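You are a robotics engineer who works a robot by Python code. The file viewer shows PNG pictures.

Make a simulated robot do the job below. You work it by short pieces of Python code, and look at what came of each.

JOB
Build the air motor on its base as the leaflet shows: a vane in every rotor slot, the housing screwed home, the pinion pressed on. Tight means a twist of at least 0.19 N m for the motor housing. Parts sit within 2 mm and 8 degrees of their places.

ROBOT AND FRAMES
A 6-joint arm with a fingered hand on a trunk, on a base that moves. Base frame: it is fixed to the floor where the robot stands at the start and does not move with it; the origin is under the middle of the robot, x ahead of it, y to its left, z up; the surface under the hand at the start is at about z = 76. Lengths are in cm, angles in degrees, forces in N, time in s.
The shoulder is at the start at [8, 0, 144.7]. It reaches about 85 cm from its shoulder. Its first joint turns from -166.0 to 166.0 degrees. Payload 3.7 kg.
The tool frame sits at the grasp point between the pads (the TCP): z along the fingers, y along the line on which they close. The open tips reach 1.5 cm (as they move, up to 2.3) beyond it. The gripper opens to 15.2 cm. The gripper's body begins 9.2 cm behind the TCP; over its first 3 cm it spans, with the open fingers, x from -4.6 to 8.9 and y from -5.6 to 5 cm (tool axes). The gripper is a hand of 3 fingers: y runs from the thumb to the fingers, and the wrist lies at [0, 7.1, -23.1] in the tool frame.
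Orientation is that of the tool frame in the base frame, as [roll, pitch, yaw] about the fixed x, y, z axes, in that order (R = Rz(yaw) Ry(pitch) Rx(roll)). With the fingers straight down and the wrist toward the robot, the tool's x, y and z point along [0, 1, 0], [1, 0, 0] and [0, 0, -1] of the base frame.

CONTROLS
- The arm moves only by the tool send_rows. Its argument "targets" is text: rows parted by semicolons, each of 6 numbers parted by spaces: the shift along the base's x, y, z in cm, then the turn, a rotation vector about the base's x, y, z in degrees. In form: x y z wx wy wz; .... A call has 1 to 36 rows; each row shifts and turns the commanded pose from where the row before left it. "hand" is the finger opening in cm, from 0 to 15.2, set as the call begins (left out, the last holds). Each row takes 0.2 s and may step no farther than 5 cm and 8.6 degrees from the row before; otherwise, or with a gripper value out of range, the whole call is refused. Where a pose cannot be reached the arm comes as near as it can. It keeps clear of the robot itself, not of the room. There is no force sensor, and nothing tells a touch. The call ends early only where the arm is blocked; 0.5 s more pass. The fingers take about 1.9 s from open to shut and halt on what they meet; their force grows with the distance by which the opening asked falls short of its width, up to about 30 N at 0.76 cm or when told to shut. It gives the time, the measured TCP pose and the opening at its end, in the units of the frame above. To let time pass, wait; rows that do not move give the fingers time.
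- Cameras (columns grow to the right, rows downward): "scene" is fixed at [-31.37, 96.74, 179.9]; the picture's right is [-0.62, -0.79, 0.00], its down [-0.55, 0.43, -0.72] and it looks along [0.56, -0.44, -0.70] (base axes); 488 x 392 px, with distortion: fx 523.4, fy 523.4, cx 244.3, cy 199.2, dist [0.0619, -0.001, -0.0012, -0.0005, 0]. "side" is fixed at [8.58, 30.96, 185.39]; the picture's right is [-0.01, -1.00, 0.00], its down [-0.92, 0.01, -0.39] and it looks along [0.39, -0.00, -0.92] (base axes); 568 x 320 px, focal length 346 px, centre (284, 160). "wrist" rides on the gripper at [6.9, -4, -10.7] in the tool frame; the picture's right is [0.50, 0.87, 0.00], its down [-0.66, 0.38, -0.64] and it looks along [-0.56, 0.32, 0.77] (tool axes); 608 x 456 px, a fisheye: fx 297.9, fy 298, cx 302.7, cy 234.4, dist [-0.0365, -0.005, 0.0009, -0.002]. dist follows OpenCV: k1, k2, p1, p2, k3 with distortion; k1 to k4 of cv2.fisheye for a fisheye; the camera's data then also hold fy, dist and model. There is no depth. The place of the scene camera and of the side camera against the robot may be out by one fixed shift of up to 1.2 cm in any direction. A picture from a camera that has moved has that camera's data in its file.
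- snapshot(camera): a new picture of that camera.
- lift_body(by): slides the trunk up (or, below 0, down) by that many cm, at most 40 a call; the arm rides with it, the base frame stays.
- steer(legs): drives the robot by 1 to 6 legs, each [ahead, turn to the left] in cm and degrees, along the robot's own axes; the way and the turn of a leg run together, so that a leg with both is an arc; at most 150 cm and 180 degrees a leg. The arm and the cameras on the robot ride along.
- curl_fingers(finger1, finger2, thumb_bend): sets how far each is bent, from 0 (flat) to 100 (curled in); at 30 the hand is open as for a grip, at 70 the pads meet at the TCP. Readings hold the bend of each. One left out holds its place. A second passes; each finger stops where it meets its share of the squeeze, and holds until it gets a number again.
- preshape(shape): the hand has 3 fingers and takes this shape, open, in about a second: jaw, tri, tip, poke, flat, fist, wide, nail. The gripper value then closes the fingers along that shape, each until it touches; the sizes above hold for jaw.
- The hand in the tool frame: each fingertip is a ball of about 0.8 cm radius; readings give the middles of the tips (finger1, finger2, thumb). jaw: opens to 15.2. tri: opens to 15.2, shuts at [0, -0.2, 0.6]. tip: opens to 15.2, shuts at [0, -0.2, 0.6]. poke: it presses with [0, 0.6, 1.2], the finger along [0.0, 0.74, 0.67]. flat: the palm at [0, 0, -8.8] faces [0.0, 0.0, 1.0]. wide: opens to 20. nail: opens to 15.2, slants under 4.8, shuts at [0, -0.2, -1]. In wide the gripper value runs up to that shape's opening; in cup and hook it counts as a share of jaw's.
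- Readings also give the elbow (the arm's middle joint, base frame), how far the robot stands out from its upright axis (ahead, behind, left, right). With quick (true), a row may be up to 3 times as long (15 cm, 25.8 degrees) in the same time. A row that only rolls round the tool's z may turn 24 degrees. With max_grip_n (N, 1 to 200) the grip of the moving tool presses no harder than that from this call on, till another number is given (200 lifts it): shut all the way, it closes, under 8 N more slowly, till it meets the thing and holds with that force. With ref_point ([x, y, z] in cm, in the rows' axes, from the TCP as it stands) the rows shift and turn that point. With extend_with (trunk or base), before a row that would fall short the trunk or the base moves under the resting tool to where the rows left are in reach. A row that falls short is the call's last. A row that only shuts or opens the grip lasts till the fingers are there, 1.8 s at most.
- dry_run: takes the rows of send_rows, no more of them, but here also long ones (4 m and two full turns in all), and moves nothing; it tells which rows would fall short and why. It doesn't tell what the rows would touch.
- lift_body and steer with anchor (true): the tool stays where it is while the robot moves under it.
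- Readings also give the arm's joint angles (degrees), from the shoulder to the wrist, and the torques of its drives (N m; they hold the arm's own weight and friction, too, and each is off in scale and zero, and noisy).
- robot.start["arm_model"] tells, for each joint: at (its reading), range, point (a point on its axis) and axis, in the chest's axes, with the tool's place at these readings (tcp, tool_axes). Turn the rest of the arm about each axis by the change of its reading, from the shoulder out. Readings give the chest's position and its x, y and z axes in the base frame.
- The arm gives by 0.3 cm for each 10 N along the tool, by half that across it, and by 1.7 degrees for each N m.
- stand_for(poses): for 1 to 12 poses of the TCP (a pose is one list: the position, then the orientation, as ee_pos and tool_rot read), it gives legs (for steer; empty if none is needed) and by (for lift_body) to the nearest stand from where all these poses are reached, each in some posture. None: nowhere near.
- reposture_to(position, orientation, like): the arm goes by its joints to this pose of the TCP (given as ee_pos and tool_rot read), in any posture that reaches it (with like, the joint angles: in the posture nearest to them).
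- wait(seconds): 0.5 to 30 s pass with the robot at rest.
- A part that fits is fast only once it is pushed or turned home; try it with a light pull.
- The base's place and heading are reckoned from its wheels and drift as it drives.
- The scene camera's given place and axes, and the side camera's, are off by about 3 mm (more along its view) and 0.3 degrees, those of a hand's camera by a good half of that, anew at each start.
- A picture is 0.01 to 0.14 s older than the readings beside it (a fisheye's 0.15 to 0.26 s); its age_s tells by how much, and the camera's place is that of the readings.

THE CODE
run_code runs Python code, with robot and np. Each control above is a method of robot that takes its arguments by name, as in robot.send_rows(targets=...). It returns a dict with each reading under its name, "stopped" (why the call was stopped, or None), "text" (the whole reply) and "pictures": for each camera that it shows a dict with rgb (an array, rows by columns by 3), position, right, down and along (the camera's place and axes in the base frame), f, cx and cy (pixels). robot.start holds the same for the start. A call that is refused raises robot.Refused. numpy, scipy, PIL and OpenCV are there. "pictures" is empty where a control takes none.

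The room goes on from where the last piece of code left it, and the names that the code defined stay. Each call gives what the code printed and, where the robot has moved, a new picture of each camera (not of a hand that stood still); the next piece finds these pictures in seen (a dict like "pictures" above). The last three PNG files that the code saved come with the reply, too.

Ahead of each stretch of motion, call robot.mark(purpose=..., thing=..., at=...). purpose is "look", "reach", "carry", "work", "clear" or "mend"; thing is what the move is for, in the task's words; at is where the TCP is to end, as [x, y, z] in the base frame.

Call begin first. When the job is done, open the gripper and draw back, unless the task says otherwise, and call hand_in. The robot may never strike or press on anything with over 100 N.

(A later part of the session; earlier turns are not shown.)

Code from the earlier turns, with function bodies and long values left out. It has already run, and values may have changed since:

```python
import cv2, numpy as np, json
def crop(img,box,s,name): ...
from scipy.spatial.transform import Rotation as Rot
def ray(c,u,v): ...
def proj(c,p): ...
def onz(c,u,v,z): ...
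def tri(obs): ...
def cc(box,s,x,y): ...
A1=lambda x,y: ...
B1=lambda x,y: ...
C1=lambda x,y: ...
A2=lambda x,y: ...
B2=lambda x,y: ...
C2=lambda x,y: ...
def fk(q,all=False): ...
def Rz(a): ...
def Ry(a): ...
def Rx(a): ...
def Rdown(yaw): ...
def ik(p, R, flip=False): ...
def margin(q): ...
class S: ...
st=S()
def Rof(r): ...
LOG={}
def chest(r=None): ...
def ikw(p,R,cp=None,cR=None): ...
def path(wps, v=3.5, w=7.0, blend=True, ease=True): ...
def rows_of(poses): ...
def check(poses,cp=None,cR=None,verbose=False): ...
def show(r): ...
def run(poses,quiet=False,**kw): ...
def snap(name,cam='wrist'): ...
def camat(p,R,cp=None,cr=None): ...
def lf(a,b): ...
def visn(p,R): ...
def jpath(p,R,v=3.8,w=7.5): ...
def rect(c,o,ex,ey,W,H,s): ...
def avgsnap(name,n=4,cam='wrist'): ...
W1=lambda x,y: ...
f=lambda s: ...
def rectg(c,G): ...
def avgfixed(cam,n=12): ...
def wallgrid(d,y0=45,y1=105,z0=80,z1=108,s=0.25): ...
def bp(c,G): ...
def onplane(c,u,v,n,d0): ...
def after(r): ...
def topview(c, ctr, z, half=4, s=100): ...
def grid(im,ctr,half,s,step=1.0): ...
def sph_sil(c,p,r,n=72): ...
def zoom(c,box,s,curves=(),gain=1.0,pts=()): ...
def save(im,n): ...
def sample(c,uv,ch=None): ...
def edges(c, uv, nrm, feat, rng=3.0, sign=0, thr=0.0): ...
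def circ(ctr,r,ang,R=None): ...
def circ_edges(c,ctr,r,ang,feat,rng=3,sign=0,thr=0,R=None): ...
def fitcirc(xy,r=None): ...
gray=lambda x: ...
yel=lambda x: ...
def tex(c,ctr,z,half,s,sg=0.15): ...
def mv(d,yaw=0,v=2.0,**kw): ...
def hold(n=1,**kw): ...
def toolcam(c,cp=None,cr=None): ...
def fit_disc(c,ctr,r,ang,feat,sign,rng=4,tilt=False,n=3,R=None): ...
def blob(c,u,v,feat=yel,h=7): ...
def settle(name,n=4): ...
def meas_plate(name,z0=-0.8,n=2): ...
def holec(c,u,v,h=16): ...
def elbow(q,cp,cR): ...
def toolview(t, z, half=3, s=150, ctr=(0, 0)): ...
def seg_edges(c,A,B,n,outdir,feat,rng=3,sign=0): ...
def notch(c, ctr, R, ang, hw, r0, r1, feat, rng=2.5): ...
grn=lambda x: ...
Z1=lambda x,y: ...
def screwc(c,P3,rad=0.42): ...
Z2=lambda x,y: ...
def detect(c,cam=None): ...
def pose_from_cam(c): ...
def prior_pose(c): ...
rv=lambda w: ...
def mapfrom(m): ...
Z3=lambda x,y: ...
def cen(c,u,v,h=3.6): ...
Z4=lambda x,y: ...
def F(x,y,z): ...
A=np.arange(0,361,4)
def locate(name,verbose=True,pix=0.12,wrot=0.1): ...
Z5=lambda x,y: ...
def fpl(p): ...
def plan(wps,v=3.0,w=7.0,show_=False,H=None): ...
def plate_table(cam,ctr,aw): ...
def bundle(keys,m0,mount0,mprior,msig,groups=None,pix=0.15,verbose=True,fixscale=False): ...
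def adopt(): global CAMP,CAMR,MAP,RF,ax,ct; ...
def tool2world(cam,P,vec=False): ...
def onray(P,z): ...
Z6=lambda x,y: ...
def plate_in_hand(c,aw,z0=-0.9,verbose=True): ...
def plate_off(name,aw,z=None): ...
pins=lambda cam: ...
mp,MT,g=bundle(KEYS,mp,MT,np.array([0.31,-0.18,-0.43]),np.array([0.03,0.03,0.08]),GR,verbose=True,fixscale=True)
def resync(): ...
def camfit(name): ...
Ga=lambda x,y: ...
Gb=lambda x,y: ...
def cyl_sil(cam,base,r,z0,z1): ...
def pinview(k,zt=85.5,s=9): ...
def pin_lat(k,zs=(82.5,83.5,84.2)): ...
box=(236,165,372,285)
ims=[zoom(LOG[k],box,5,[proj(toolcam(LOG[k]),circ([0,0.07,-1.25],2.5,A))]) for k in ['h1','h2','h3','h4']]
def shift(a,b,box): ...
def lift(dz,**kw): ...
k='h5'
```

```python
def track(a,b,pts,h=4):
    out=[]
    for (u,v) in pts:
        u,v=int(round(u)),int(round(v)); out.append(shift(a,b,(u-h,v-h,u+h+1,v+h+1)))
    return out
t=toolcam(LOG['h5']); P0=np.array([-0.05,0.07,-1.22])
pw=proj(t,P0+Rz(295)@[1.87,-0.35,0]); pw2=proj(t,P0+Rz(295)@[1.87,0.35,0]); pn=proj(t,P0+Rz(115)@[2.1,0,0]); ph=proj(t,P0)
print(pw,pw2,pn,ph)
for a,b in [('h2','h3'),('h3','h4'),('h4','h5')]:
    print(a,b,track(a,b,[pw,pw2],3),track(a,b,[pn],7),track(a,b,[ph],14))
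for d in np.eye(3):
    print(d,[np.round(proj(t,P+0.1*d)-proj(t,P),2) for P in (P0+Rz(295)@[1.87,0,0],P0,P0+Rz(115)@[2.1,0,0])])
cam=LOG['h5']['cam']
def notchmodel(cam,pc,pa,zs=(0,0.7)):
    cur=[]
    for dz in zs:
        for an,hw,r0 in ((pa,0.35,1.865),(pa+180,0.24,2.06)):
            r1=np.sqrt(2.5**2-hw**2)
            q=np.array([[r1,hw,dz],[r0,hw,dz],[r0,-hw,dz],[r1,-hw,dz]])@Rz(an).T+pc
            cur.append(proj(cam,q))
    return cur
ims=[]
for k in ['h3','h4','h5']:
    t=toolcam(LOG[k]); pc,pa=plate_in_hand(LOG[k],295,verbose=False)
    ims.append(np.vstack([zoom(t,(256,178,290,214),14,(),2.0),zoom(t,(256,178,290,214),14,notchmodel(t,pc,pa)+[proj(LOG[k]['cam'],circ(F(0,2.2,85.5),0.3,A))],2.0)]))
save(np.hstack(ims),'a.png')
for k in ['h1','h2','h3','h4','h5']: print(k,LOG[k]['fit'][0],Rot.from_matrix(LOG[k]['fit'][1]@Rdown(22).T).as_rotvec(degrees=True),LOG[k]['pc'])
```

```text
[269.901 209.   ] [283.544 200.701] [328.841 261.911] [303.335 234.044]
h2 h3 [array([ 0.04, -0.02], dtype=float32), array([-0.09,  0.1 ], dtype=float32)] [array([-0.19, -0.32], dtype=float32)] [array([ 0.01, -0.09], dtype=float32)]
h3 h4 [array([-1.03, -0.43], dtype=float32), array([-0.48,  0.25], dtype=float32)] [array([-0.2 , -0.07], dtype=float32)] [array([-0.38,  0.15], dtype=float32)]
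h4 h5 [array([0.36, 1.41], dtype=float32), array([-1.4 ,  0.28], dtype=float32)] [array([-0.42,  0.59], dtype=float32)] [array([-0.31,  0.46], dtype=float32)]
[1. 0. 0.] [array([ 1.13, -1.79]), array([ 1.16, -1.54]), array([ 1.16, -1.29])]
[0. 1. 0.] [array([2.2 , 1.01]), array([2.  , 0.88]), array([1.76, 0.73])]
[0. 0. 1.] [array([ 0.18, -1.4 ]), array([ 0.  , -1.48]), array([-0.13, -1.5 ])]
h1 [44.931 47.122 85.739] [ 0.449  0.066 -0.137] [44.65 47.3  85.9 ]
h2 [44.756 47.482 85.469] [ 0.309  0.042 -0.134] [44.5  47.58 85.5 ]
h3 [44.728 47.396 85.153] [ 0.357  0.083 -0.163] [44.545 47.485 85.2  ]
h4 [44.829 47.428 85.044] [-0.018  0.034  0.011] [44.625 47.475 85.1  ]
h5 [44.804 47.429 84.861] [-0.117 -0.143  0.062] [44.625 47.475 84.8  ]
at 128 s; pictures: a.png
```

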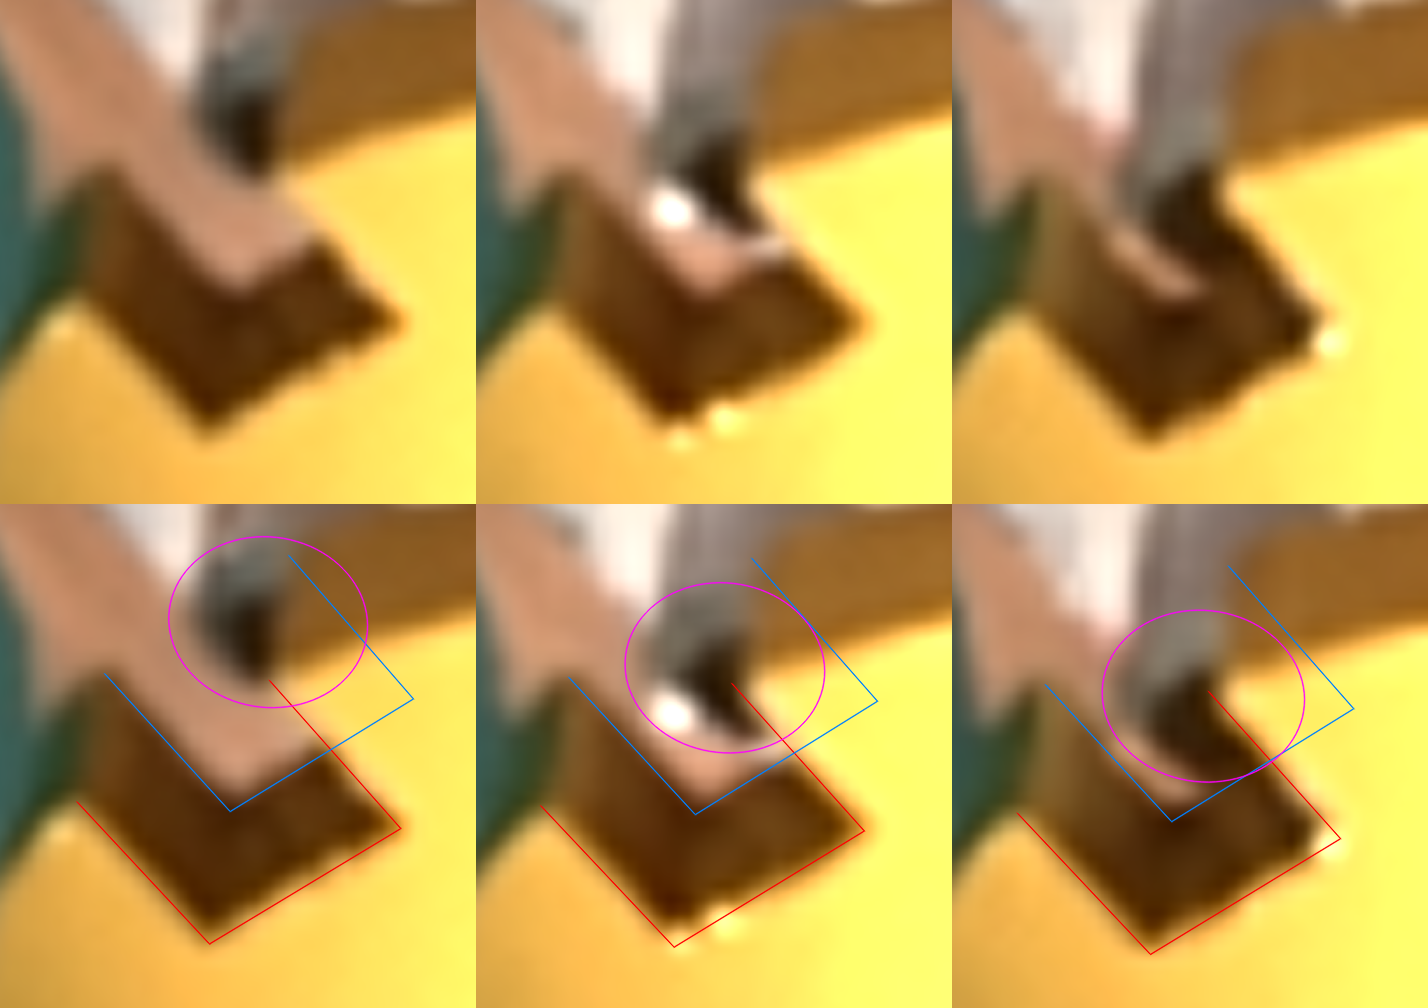

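```python
r=mv([-0.03,-0.02,-0.3],yaw=-0.3)
def chk(k,prev):
    c=settle(k); off,da=plate_off(k,295)
    print(k,'hole',shift(prev,k,(286,220,322,248)),'f1',shift(prev,k,(400,160,430,185)),'f2',shift(prev,k,(172,158,210,186)),'th',shift(prev,k,(280,295,325,335)),Rot.from_matrix(LOG[k]['fit'][1]@st.R.T).as_rotvec(degrees=True))
    t=toolcam(LOG[k]); cam=LOG[k]['cam']
    save(np.hstack([zoom(t,(240,160,370,290),6,(),1.3),zoom(t,(256,170,296,222),15,[proj(cam,circ(F(0,2.2,85.5),0.3,A))],2.0)]),'a.png')
chk('h6','h5')
```

```text
t 129.1 stopped None pos [44.83, 47.4, 84.5] rot [-180.0, 0.0, 22.1] w 4.69 bend [63.0, 63.0, 49.0]
  tips [[2.59, 1.49, -1.07], [-2.68, 1.42, -0.98], [0.02, -3.17, -1.05]] q [72.7, -0.5, 0.0, 85.9, 36.2, -103.0, 66.1] tq [-0.22, 6.25, -0.5, 4.22, 1.11, -0.07, -0.24] chest [15.59, 35.69, 147.45] [15.76, 35.79, 68.3]
  err [ 0.235 -0.055 -0.   ] [ 0.    0.   -0.01]
h6 n 5 rms 0.15 d [-0.092 -0.111  0.069  0.034 -0.077 -0.136] fit [44.805 47.342 84.573] fit-cmd [ 0.21  -0.113  0.073] sd [0.015 0.015 0.024]
plate [ 0.39  -0.259 -1.766] 0.0139 tilt [ 0.282 -0.146 -1.577] [-0.224 -2.034] hole [ 0.252 -0.089  0.497] wide [ 0.323 -0.453  1.764] narrow [ 0.239 -0.216  2.113] angle 294.32
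  world off [ 0.263  0.382 86.34 ] angle off 0.89 if centred [-0.023  0.024 85.789]
h6 hole [0.58 2.06] f1 [0.05 0.05] f2 [0.31 0.19] th [-0.06  0.58] [ 0.045 -0.077 -0.135]
at 130 s; pictures: scene, wrist, side, a.png
```

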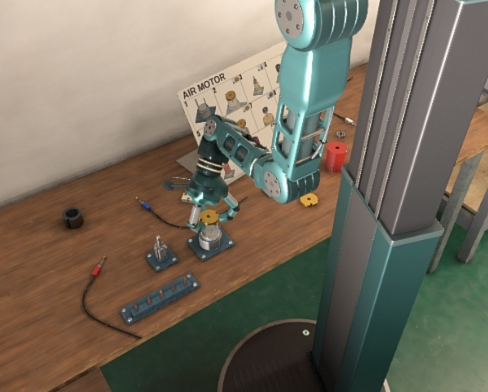

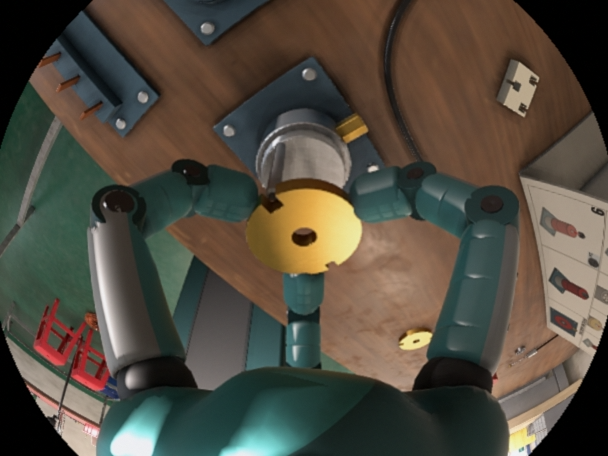

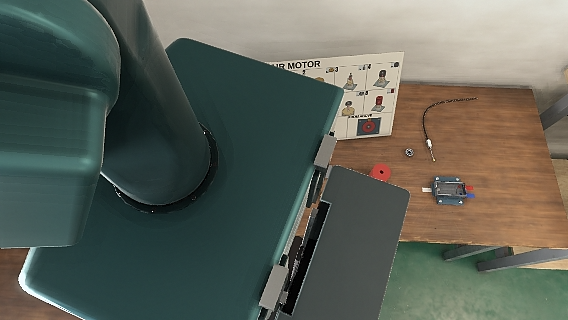

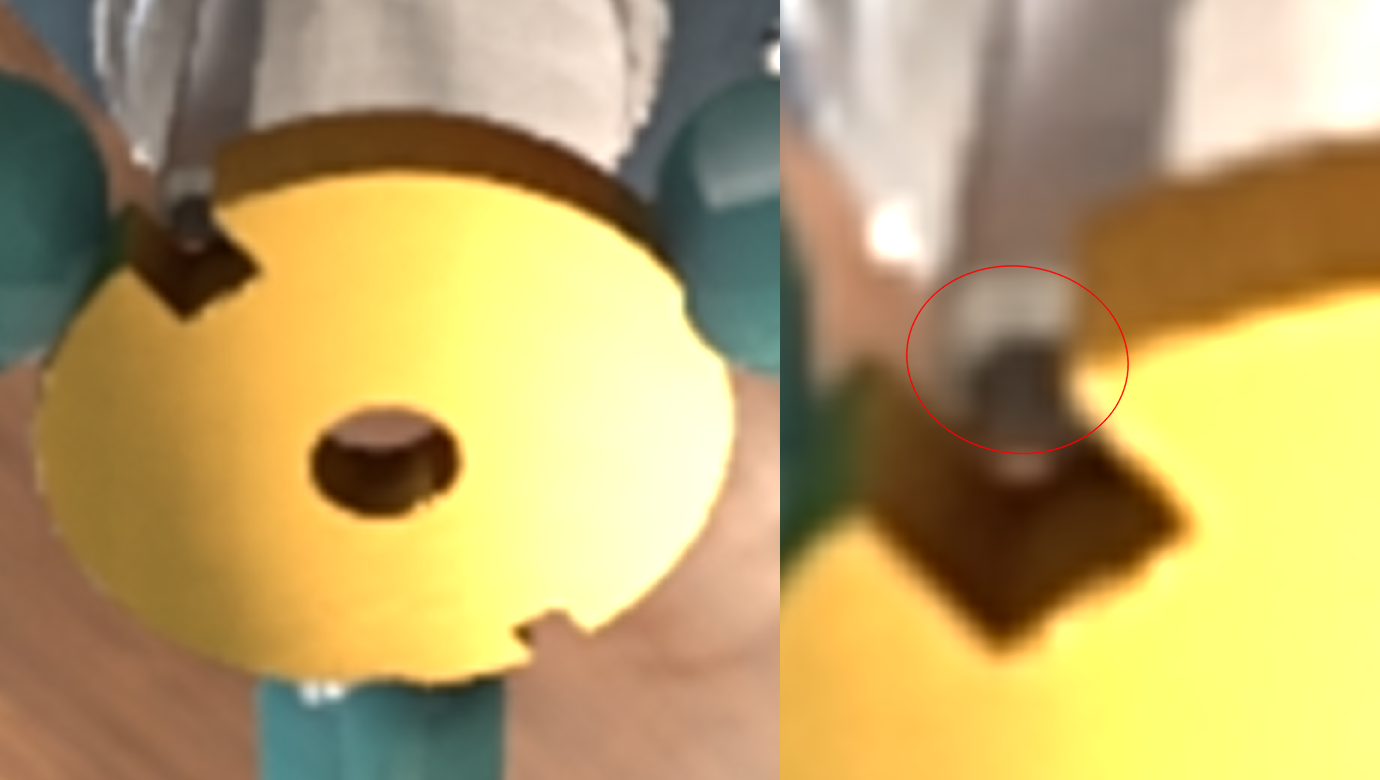

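```python
r=mv([-0.11,-0.03,0.0],yaw=0.2)
chk('h7','h6')
```

```text
t 130.3 stopped None pos [44.78, 47.33, 84.58] rot [-180.0, 0.0, 22.1] w 4.69 bend [63.0, 63.0, 49.0]
  tips [[2.65, 1.65, -0.97], [-2.6, 1.58, -0.92], [0.02, -3.17, -1.05]] q [72.8, -0.7, 0.0, 85.9, 36.1, -102.9, 66.0] tq [-1.17, 6.7, -0.27, 4.33, 1.31, -0.42, -0.15] chest [15.7, 35.74, 147.42] [15.76, 35.79, 68.3]
  err [ 0.295 -0.095  0.08 ] [ 0.    0.   -0.21]
h7 n 5 rms 0.16 d [-0.207 -0.033 -0.09   0.018 -0.083 -0.187] fit [44.692 47.347 84.448] fit-cmd [ 0.207 -0.078 -0.052] sd [0.015 0.015 0.028]
plate [ 0.467 -0.269 -1.734] 0.022 tilt [ 0.285 -0.142 -1.462] [-2.534 -2.75 ] hole [ 0.332 -0.128  0.504] wide [ 0.297 -0.412  1.815] narrow [ 0.283 -0.168  2.139] angle 295.0
  world off [ 0.218  0.428 86.182] angle off 0.21 if centred [-0.11   0.011 85.536]
h7 hole [ 0.43 -1.77] f1 [ 0.62 -0.42] f2 [ 0.55 -0.3 ] th [-0.01 -0.23] [-0.036 -0.084 -0.332]
at 131 s; pictures: scene, wrist, side, a.png
```

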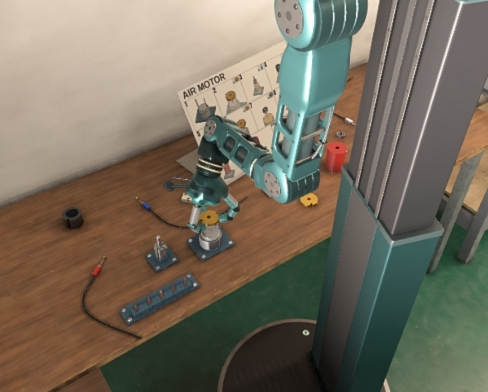

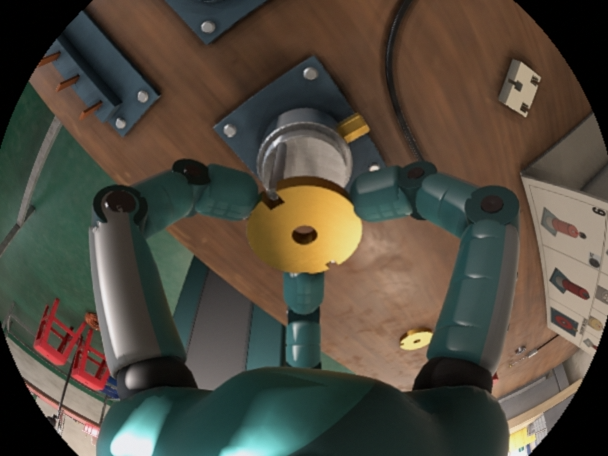

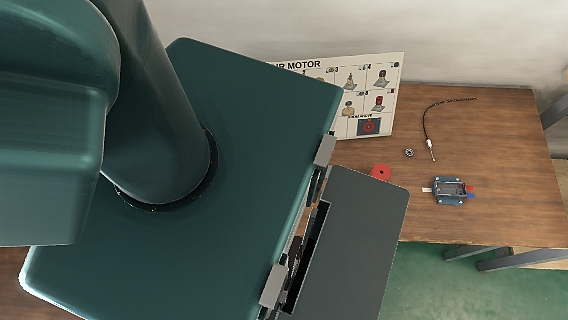

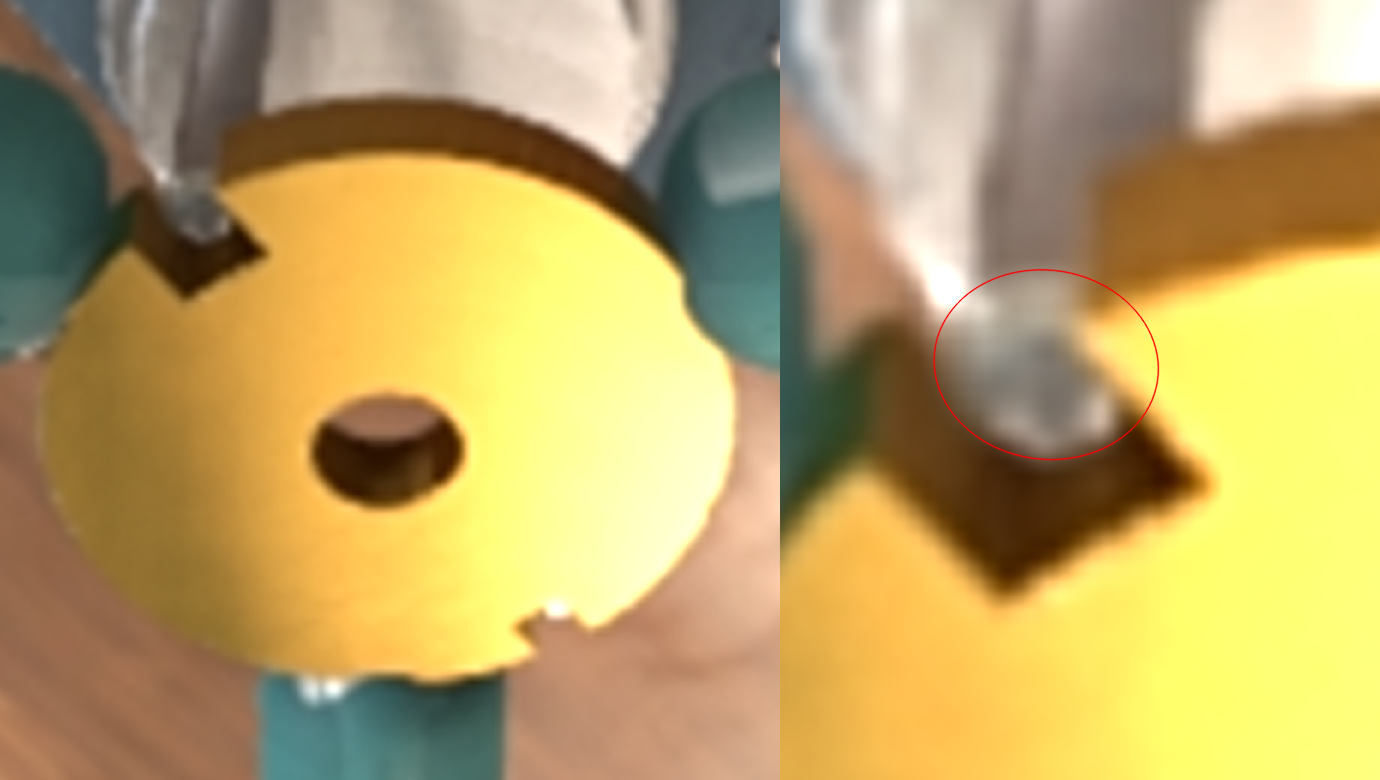

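```python
r=mv([0.02,0.0,-0.35],yaw=0.0)
chk('h8','h7'); print(shift('h3','h8',(286,220,322,248)),shift('h3','h8',(322,254,342,272)))
```

```text
t 131.6 stopped None pos [44.79, 47.34, 84.2] rot [179.9, 0.1, 22.1] w 4.43 bend [63.0, 63.0, 49.0]
  tips [[2.68, 1.52, -0.94], [-2.7, 1.51, -1.05], [0.0, -3.15, -0.83]] q [72.6, -0.6, 0.0, 85.0, 36.0, -102.2, 65.7] tq [-1.01, 6.48, -0.3, 4.6, 1.83, -0.39, -0.24] chest [15.69, 35.71, 147.42] [15.76, 35.79, 68.3]
  err [ 0.285 -0.085  0.05 ] [-0.13   0.055 -0.21 ]
h8 n 5 rms 0.11 d [-0.209 -0.018 -0.019 -0.118 -0.071 -0.203] fit [44.699 47.405 84.179] fit-cmd [ 0.194 -0.02   0.029] sd [0.013 0.017 0.025]
plate [ 0.435 -0.228 -1.677] 0.0252 tilt [ 0.212 -0.093 -1.38 ] [-3.419 -3.73 ] hole [ 0.271 -0.084  0.496] wide [ 0.269 -0.342  1.799] narrow [ 0.316 -0.133  2.163] angle 295.7
  world off [ 0.212  0.442 85.855] angle off -0.56 if centred [-0.087  0.061 85.269]
h8 hole [-0.09  0.51] f1 [-0.13  0.17] f2 [0.46 0.19] th [-0.03  0.35] [-0.229 -0.071 -0.402]
[0.25 1.43] [0.37 0.99]
at 132 s; pictures: scene, wrist, side, a.png
```

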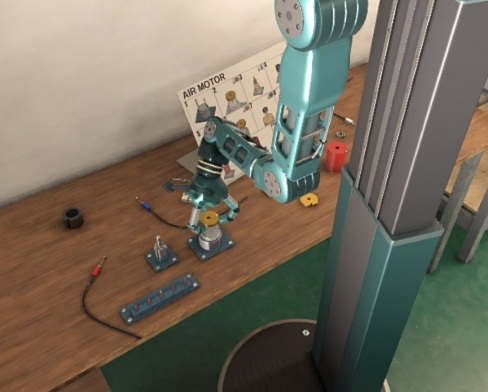

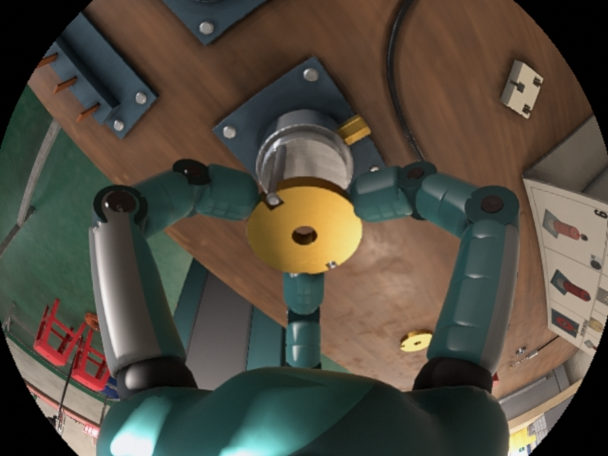

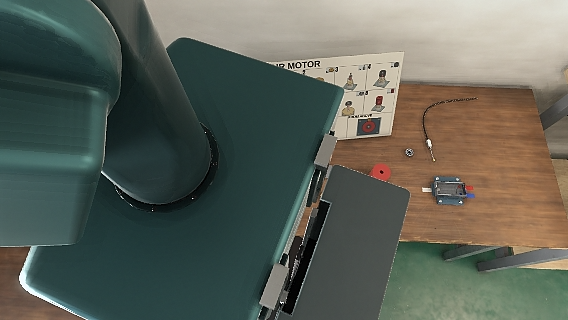

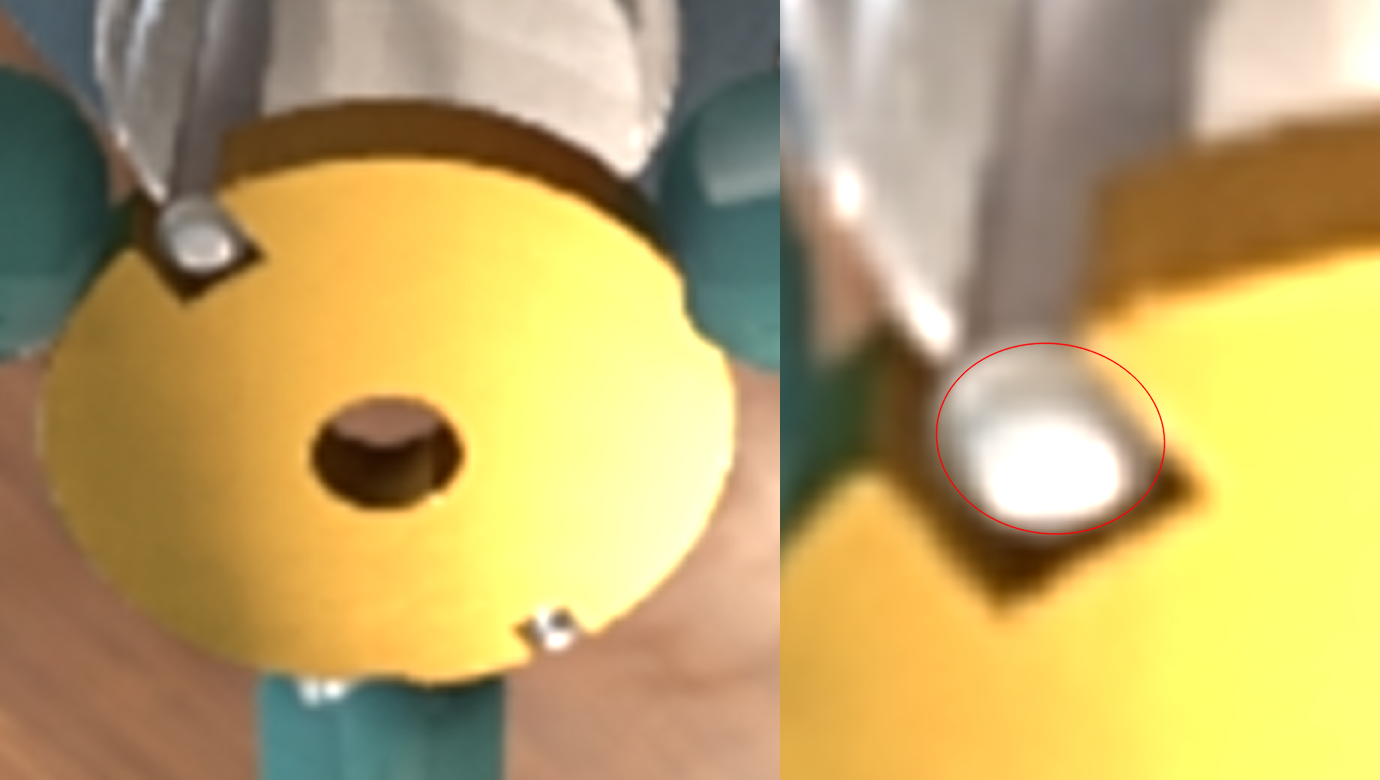

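```python
r=mv([0.02,-0.02,-3.7],yaw=0.0,v=0.55)
chk('h9','h8'); print(shift('h3','h9',(286,220,322,248)))
cam=LOG['h9']['cam']
save(zoom(cam,(220,130,390,300),6,[proj(cam,circ(F(0,0,80.55),2.5,A)),proj(cam,circ(F(0,0,79.4),2.9,A))]),'b.png')
```

```text
t 134.2 stopped None pos [44.81, 47.47, 80.76] rot [179.9, 0.0, 22.1] w 4.72 bend [63.0, 63.0, 49.0]
  tips [[2.74, 1.66, -1.03], [-2.58, 1.53, -0.96], [-0.03, -3.21, -0.99]] q [72.7, 1.3, 0.0, 74.9, 35.3, -95.5, 60.7] tq [-0.83, 6.42, -0.16, 4.17, 1.53, -0.66, -0.12] chest [15.7, 35.74, 147.42] [15.76, 35.79, 68.3]
  err [0.285 0.065 0.31 ] [-0.093 -0.038 -0.21 ]
h9 n 5 rms 0.13 d [-0.209 -0.107 -0.1    0.016 -0.11  -0.157] fit [44.682 47.361 80.624] fit-cmd [ 0.157 -0.044  0.174] sd [0.009 0.008 0.019]
plate [ 0.379 -0.117 -1.433] 0.0171 tilt [ 0.276 -0.068 -1.409] [-1.606 -4.618] hole [ 0.37  -0.06   0.499] wide [ 0.252 -0.314  2.05 ] narrow [ 0.376 -0.108  2.276] angle 296.33
  world off [ 0.182  0.268 82.058] angle off -1.11 if centred [-0.049 -0.032 81.591]
h9 hole [ 0.73 -0.18] f1 [ 0.4  -0.12] f2 [-0.16  0.2 ] th [-0.04  0.11] [-0.004 -0.161 -0.328]
[1.03 1.3 ]
at 135 s; pictures: scene, wrist, side, a.png, b.png
```

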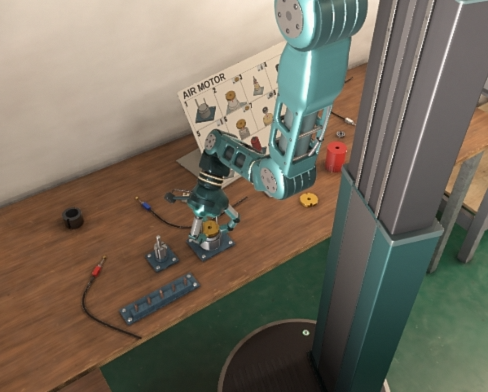

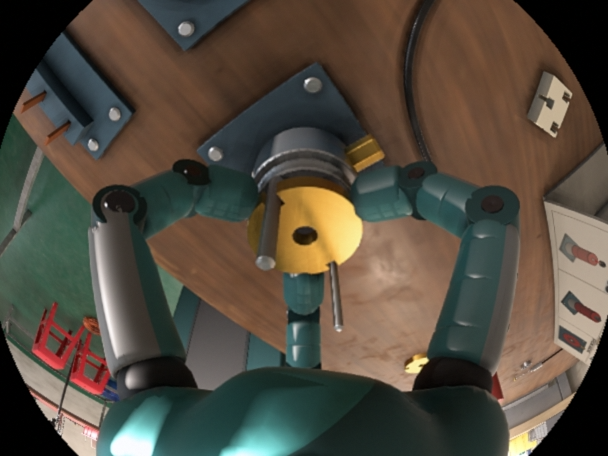

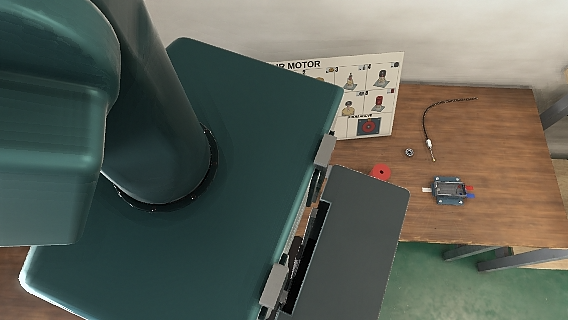

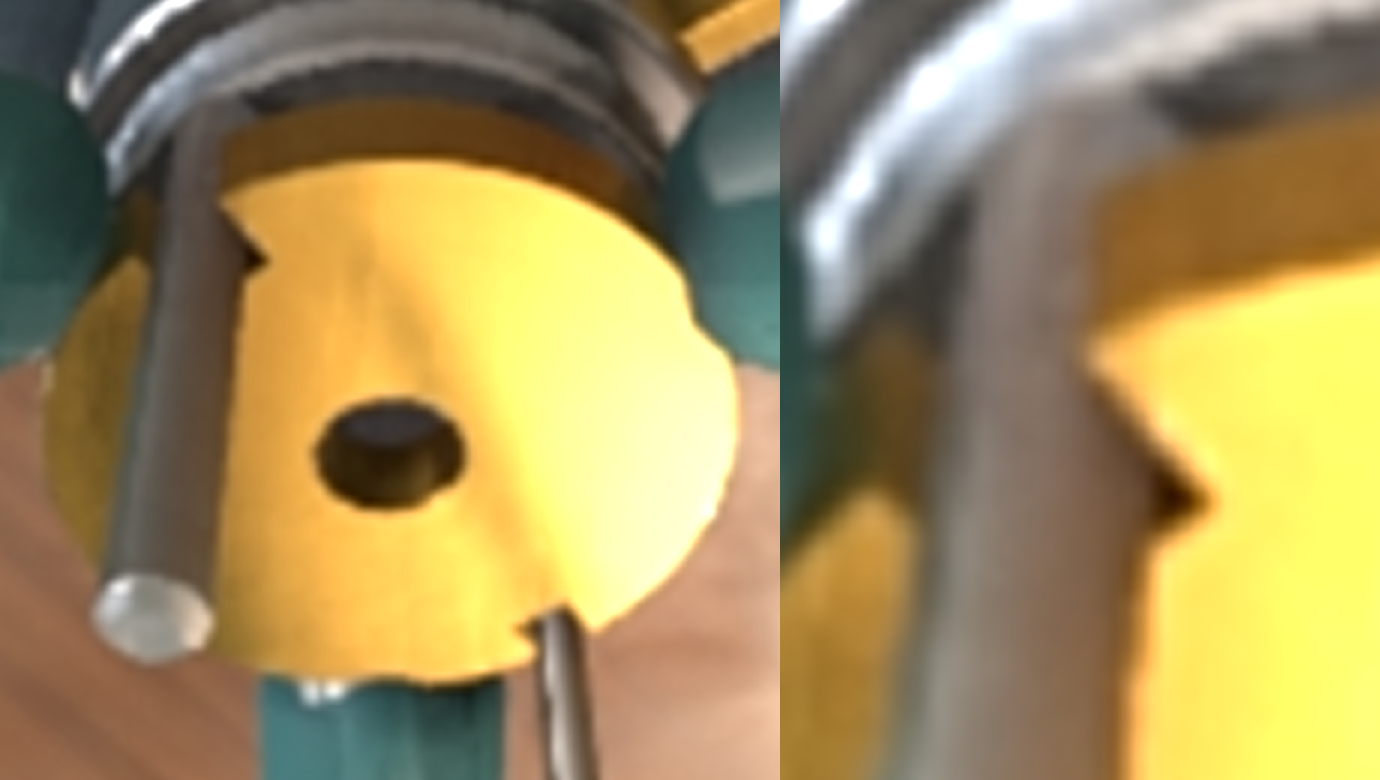

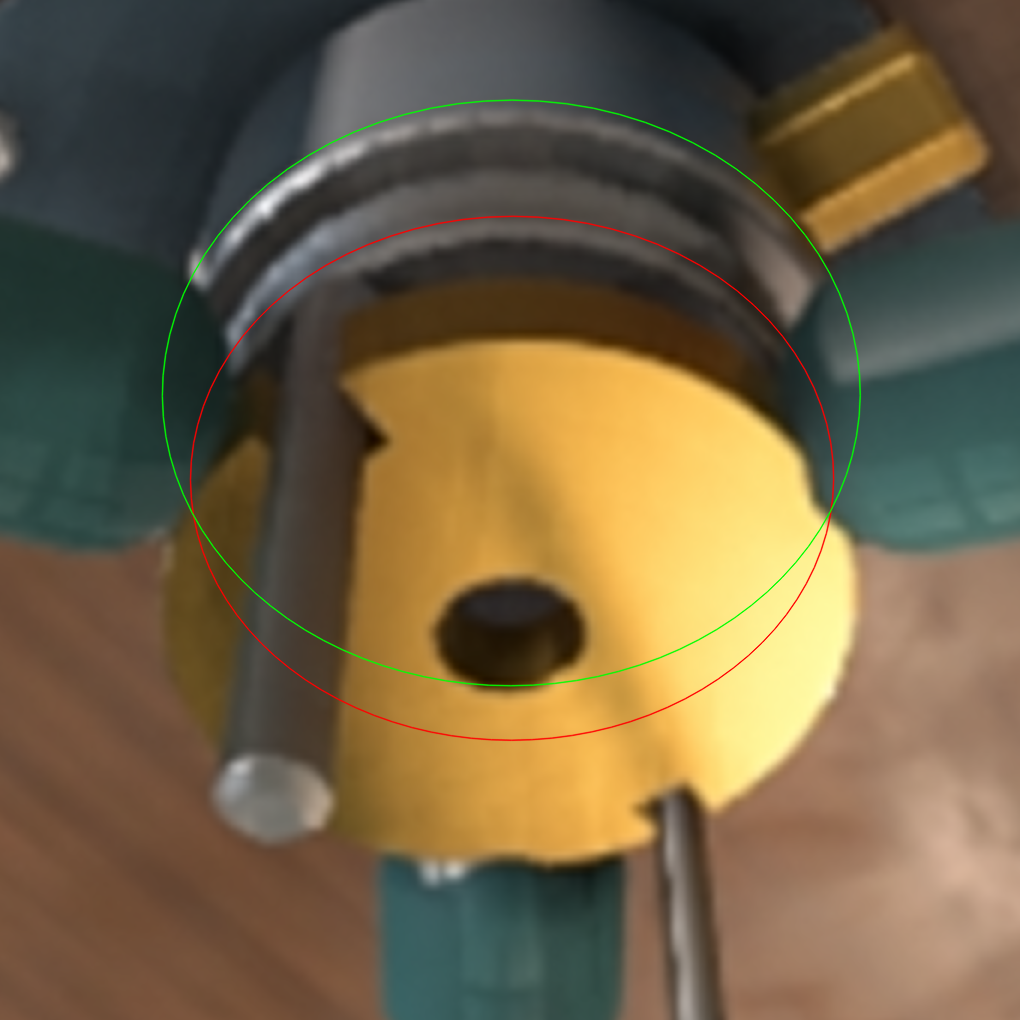

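```python
r=mv([0.03,0.0,-0.55],v=0.4)
chk('h10','h9')
cam=LOG['h10']['cam']
save(zoom(cam,(220,130,390,300),6,[proj(cam,circ(F(0,0,80.7),2.5,A))]),'a.png')
rot=np.array([mp[4],mp[5],0.])
for k,c in LOG.items():
    cam=c.get('cam')
    if cam is None:
        try: cam=camfit(k)
        except Exception as e: continue
    u=proj(cam,rot+[0,0,80]); d=np.linalg.norm(cam['position']-rot-[0,0,80]); v=(rot+[0,0,80]-cam['position'])/d
    if 20<u[0]<590 and 20<u[1]<430 and d<45 and v@cam['along']>0.3: print(k,np.round(u),round(d,1),np.round(cam['position'],1),'cam' in c)
```

```text
t 135.6 stopped None pos [44.76, 47.36, 80.02] rot [179.9, 0.0, 22.0] w 4.7 bend [63.0, 63.0, 49.0]
  tips [[2.71, 1.5, -1.06], [-2.58, 1.53, -0.96], [-0.03, -3.21, -0.99]] q [72.7, 1.8, 0.0, 72.8, 35.2, -94.2, 59.8] tq [-1.03, 5.89, -0.37, 4.33, 1.5, -0.62, -0.14] chest [15.69, 35.73, 147.42] [15.76, 35.79, 68.3]
  err [ 0.205 -0.045  0.12 ] [-0.093 -0.038 -0.31 ]
h10 n 5 rms 0.17 d [-0.14  -0.096 -0.002 -0.073 -0.304 -0.093] fit [44.717 47.362 80.047] fit-cmd [ 0.162 -0.043  0.147] sd [0.009 0.008 0.022]
plate [ 0.429 -0.161 -1.574] 0.0152 tilt [ 0.269 -0.075 -1.42 ] [-1.758 -4.296] hole [ 0.465 -0.188  0.559] wide [ 0.266 -0.27   1.931] narrow [ 0.375 -0.109  2.219] angle 296.68
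  world off [ 0.242  0.331 81.622] angle off -1.48 if centred [-0.028 -0.02  81.079]
h10 hole [-0.61  0.02] f1 [-0.18  0.15] f2 [-1.01 -0.34] th [0.01 0.04] [-0.132 -0.29  -0.338]
m1 [423. 149.] 28.0 [ 43.6  46.3 103.9] True
m2 [461. 203.] 24.6 [36.7 47.3 97.7] True
m3 [470. 209.] 23.8 [36.9 47.1 96.6] True
m4 [475. 222.] 23.0 [36.8 47.1 95.3] True
m5 [475. 222.] 23.0 [36.8 47.1 95.2] True
m6 [466. 209.] 24.0 [36.9 47.2 96.8] False
m7 [466. 209.] 24.1 [36.8 47.2 96.9] True
s2a [518. 242.] 30.7 [33.5 39.  96.9] True
g4 [218. 269.] 27.1 [47.7 39.5 97.5] True
g5 [217. 269.] 27.1 [47.7 39.5 97.6] True
e1 [344. 384.] 27.1 [23.1 55.2 89.5] False
e2 [346. 405.] 26.8 [22.8 55.1 87.4] False
e3 [384. 398.] 26.0 [24.3 53.2 88. ] False
e4 [368. 389.] 26.1 [24.4 53.2 88.6] True
e5 [369. 404.] 25.8 [24.2 53.3 87.1] False
e6 [369. 407.] 25.7 [24.2 53.4 86.8] False
at 136 s; pictures: scene, wrist, side, a.png
```

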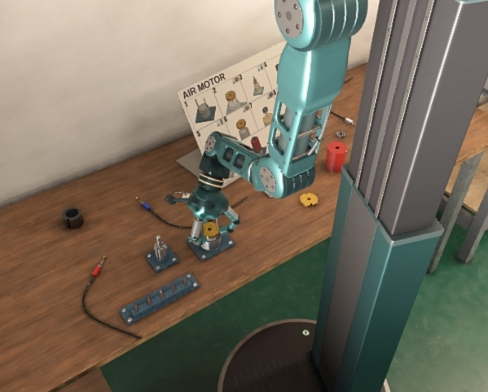

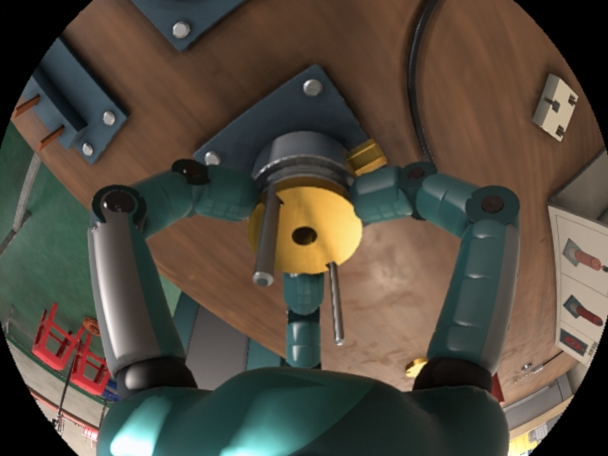

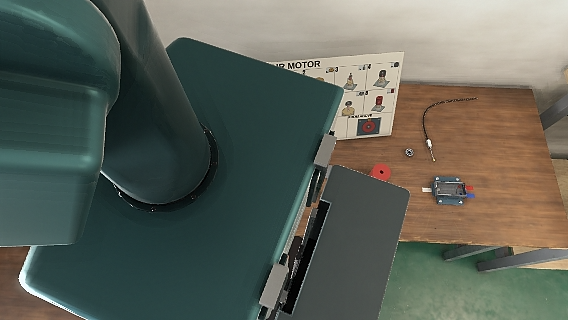

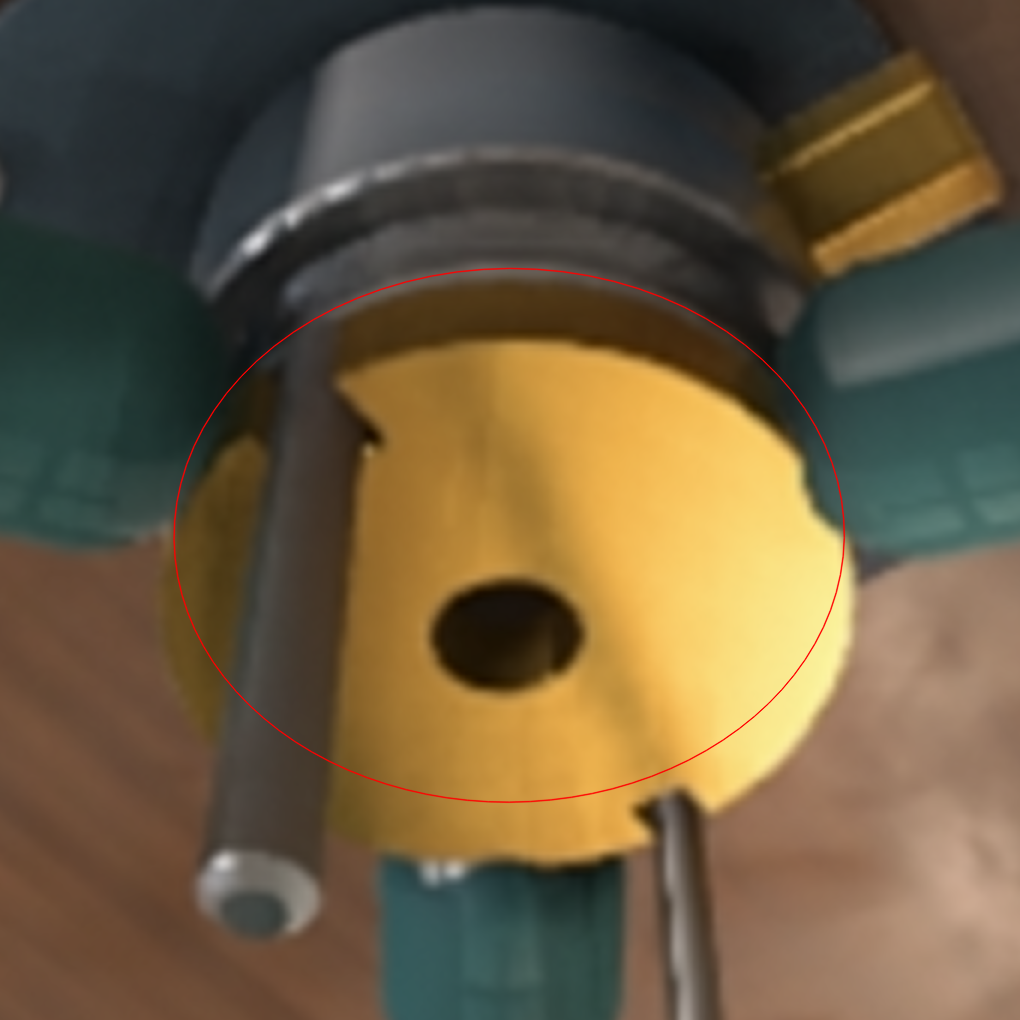

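```python
ims=[]
def getcam(k): return LOG[k].get('cam') or camfit(k)
for k in ['m1','m4','g4','e4']:
    cam=getcam(k); u=proj(cam,rot+[0,0,80.5]); box=(int(u[0])-70,int(u[1])-70,int(u[0])+70,int(u[1])+70)
    ims.append(zoom(cam,box,5,(),1.3,pts=[proj(cam,np.array([rot+[0,0,z] for z in (77,78,79,80,81,82,83,84,85)]))]))
save(np.vstack([np.hstack(ims[:2]),np.hstack(ims[2:])]),'a.png')
```

```text
at 136 s; pictures: a.png
```

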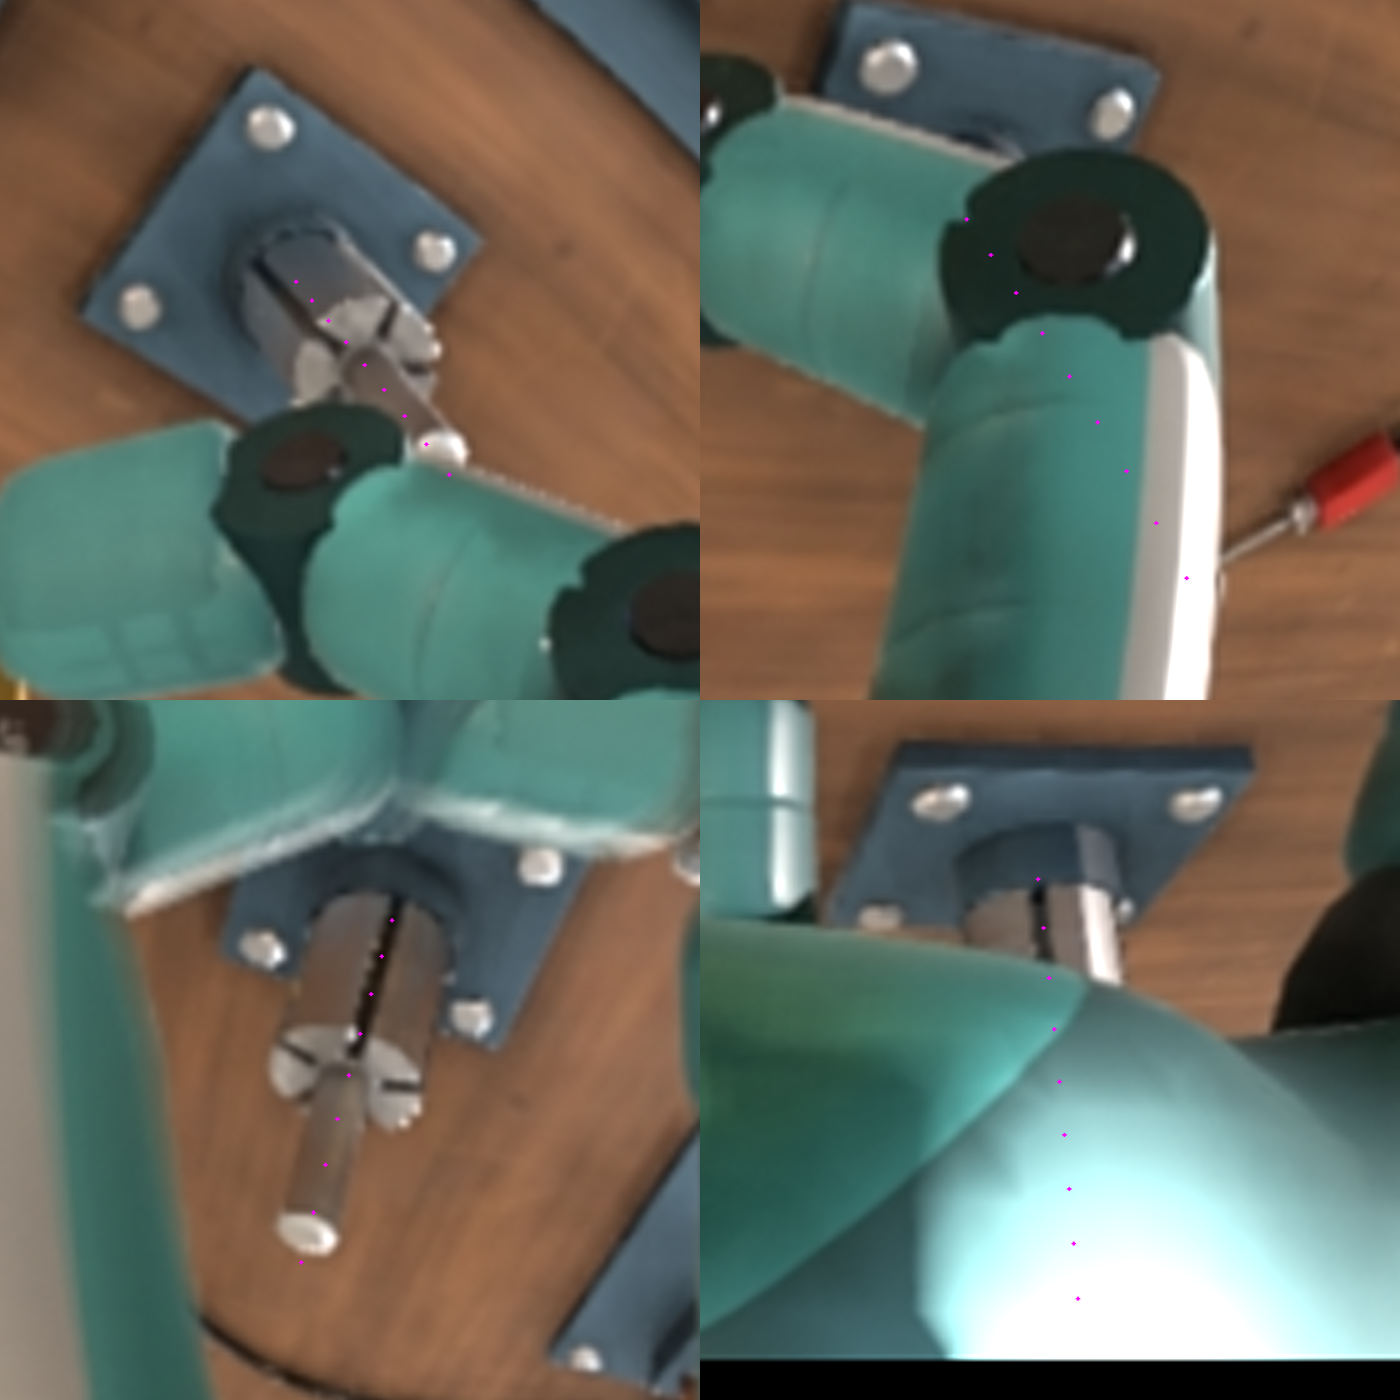

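```python
def pick(k,x,y,off=(0,0)):
    cam=getcam(k); u=proj(cam,rot+[0,0,80.5]); box=(int(u[0])-70,int(u[1])-70)
    return (cam,)+cc(box,5,x-off[0],y-off[1])
print('tip',tri([pick('m1',440,452),pick('g4',308,1234,(0,700))]))
def rotor_curves(cam,c,zt,zb,ztip,rb,rs,a0,r0=0.6):
    cur=[proj(cam,circ([c[0],c[1],zt],rb,A)),proj(cam,circ([c[0],c[1],zb],rb,A)),proj(cam,circ([c[0],c[1],ztip],rs,A)),proj(cam,circ([c[0],c[1],zt],rs,A))]
    for i in range(5):
        d=Rz(a0+72*i)@[1,0,0]; cur.append(proj(cam,np.array([c[0],c[1],zt])+np.array([r0*d,rb*d])))
    return cur
ims=[]
for k in ['m1','g4']:
    cam=getcam(k); u=proj(cam,rot+[0,0,81]); box=(int(u[0])-40,int(u[1])-50,int(u[0])+40,int(u[1])+50)
    ims.append(zoom(cam,box,10,rotor_curves(cam,rot,81.0,77.8,84.45,1.38,0.48,-95),1.3))
save(np.hstack(ims),'a.png')
save(np.hstack([grid(topview(getcam(k),rot,81.0,2,150),rot,2,150,0.5) for k in ['m1','g4']]),'b.png')
```

```text
tip (array([47.98 , 60.208, 84.372]), [array([-0.14,  0.55]), array([ 0.55, -0.08])])
at 136 s; pictures: a.png, b.png
```

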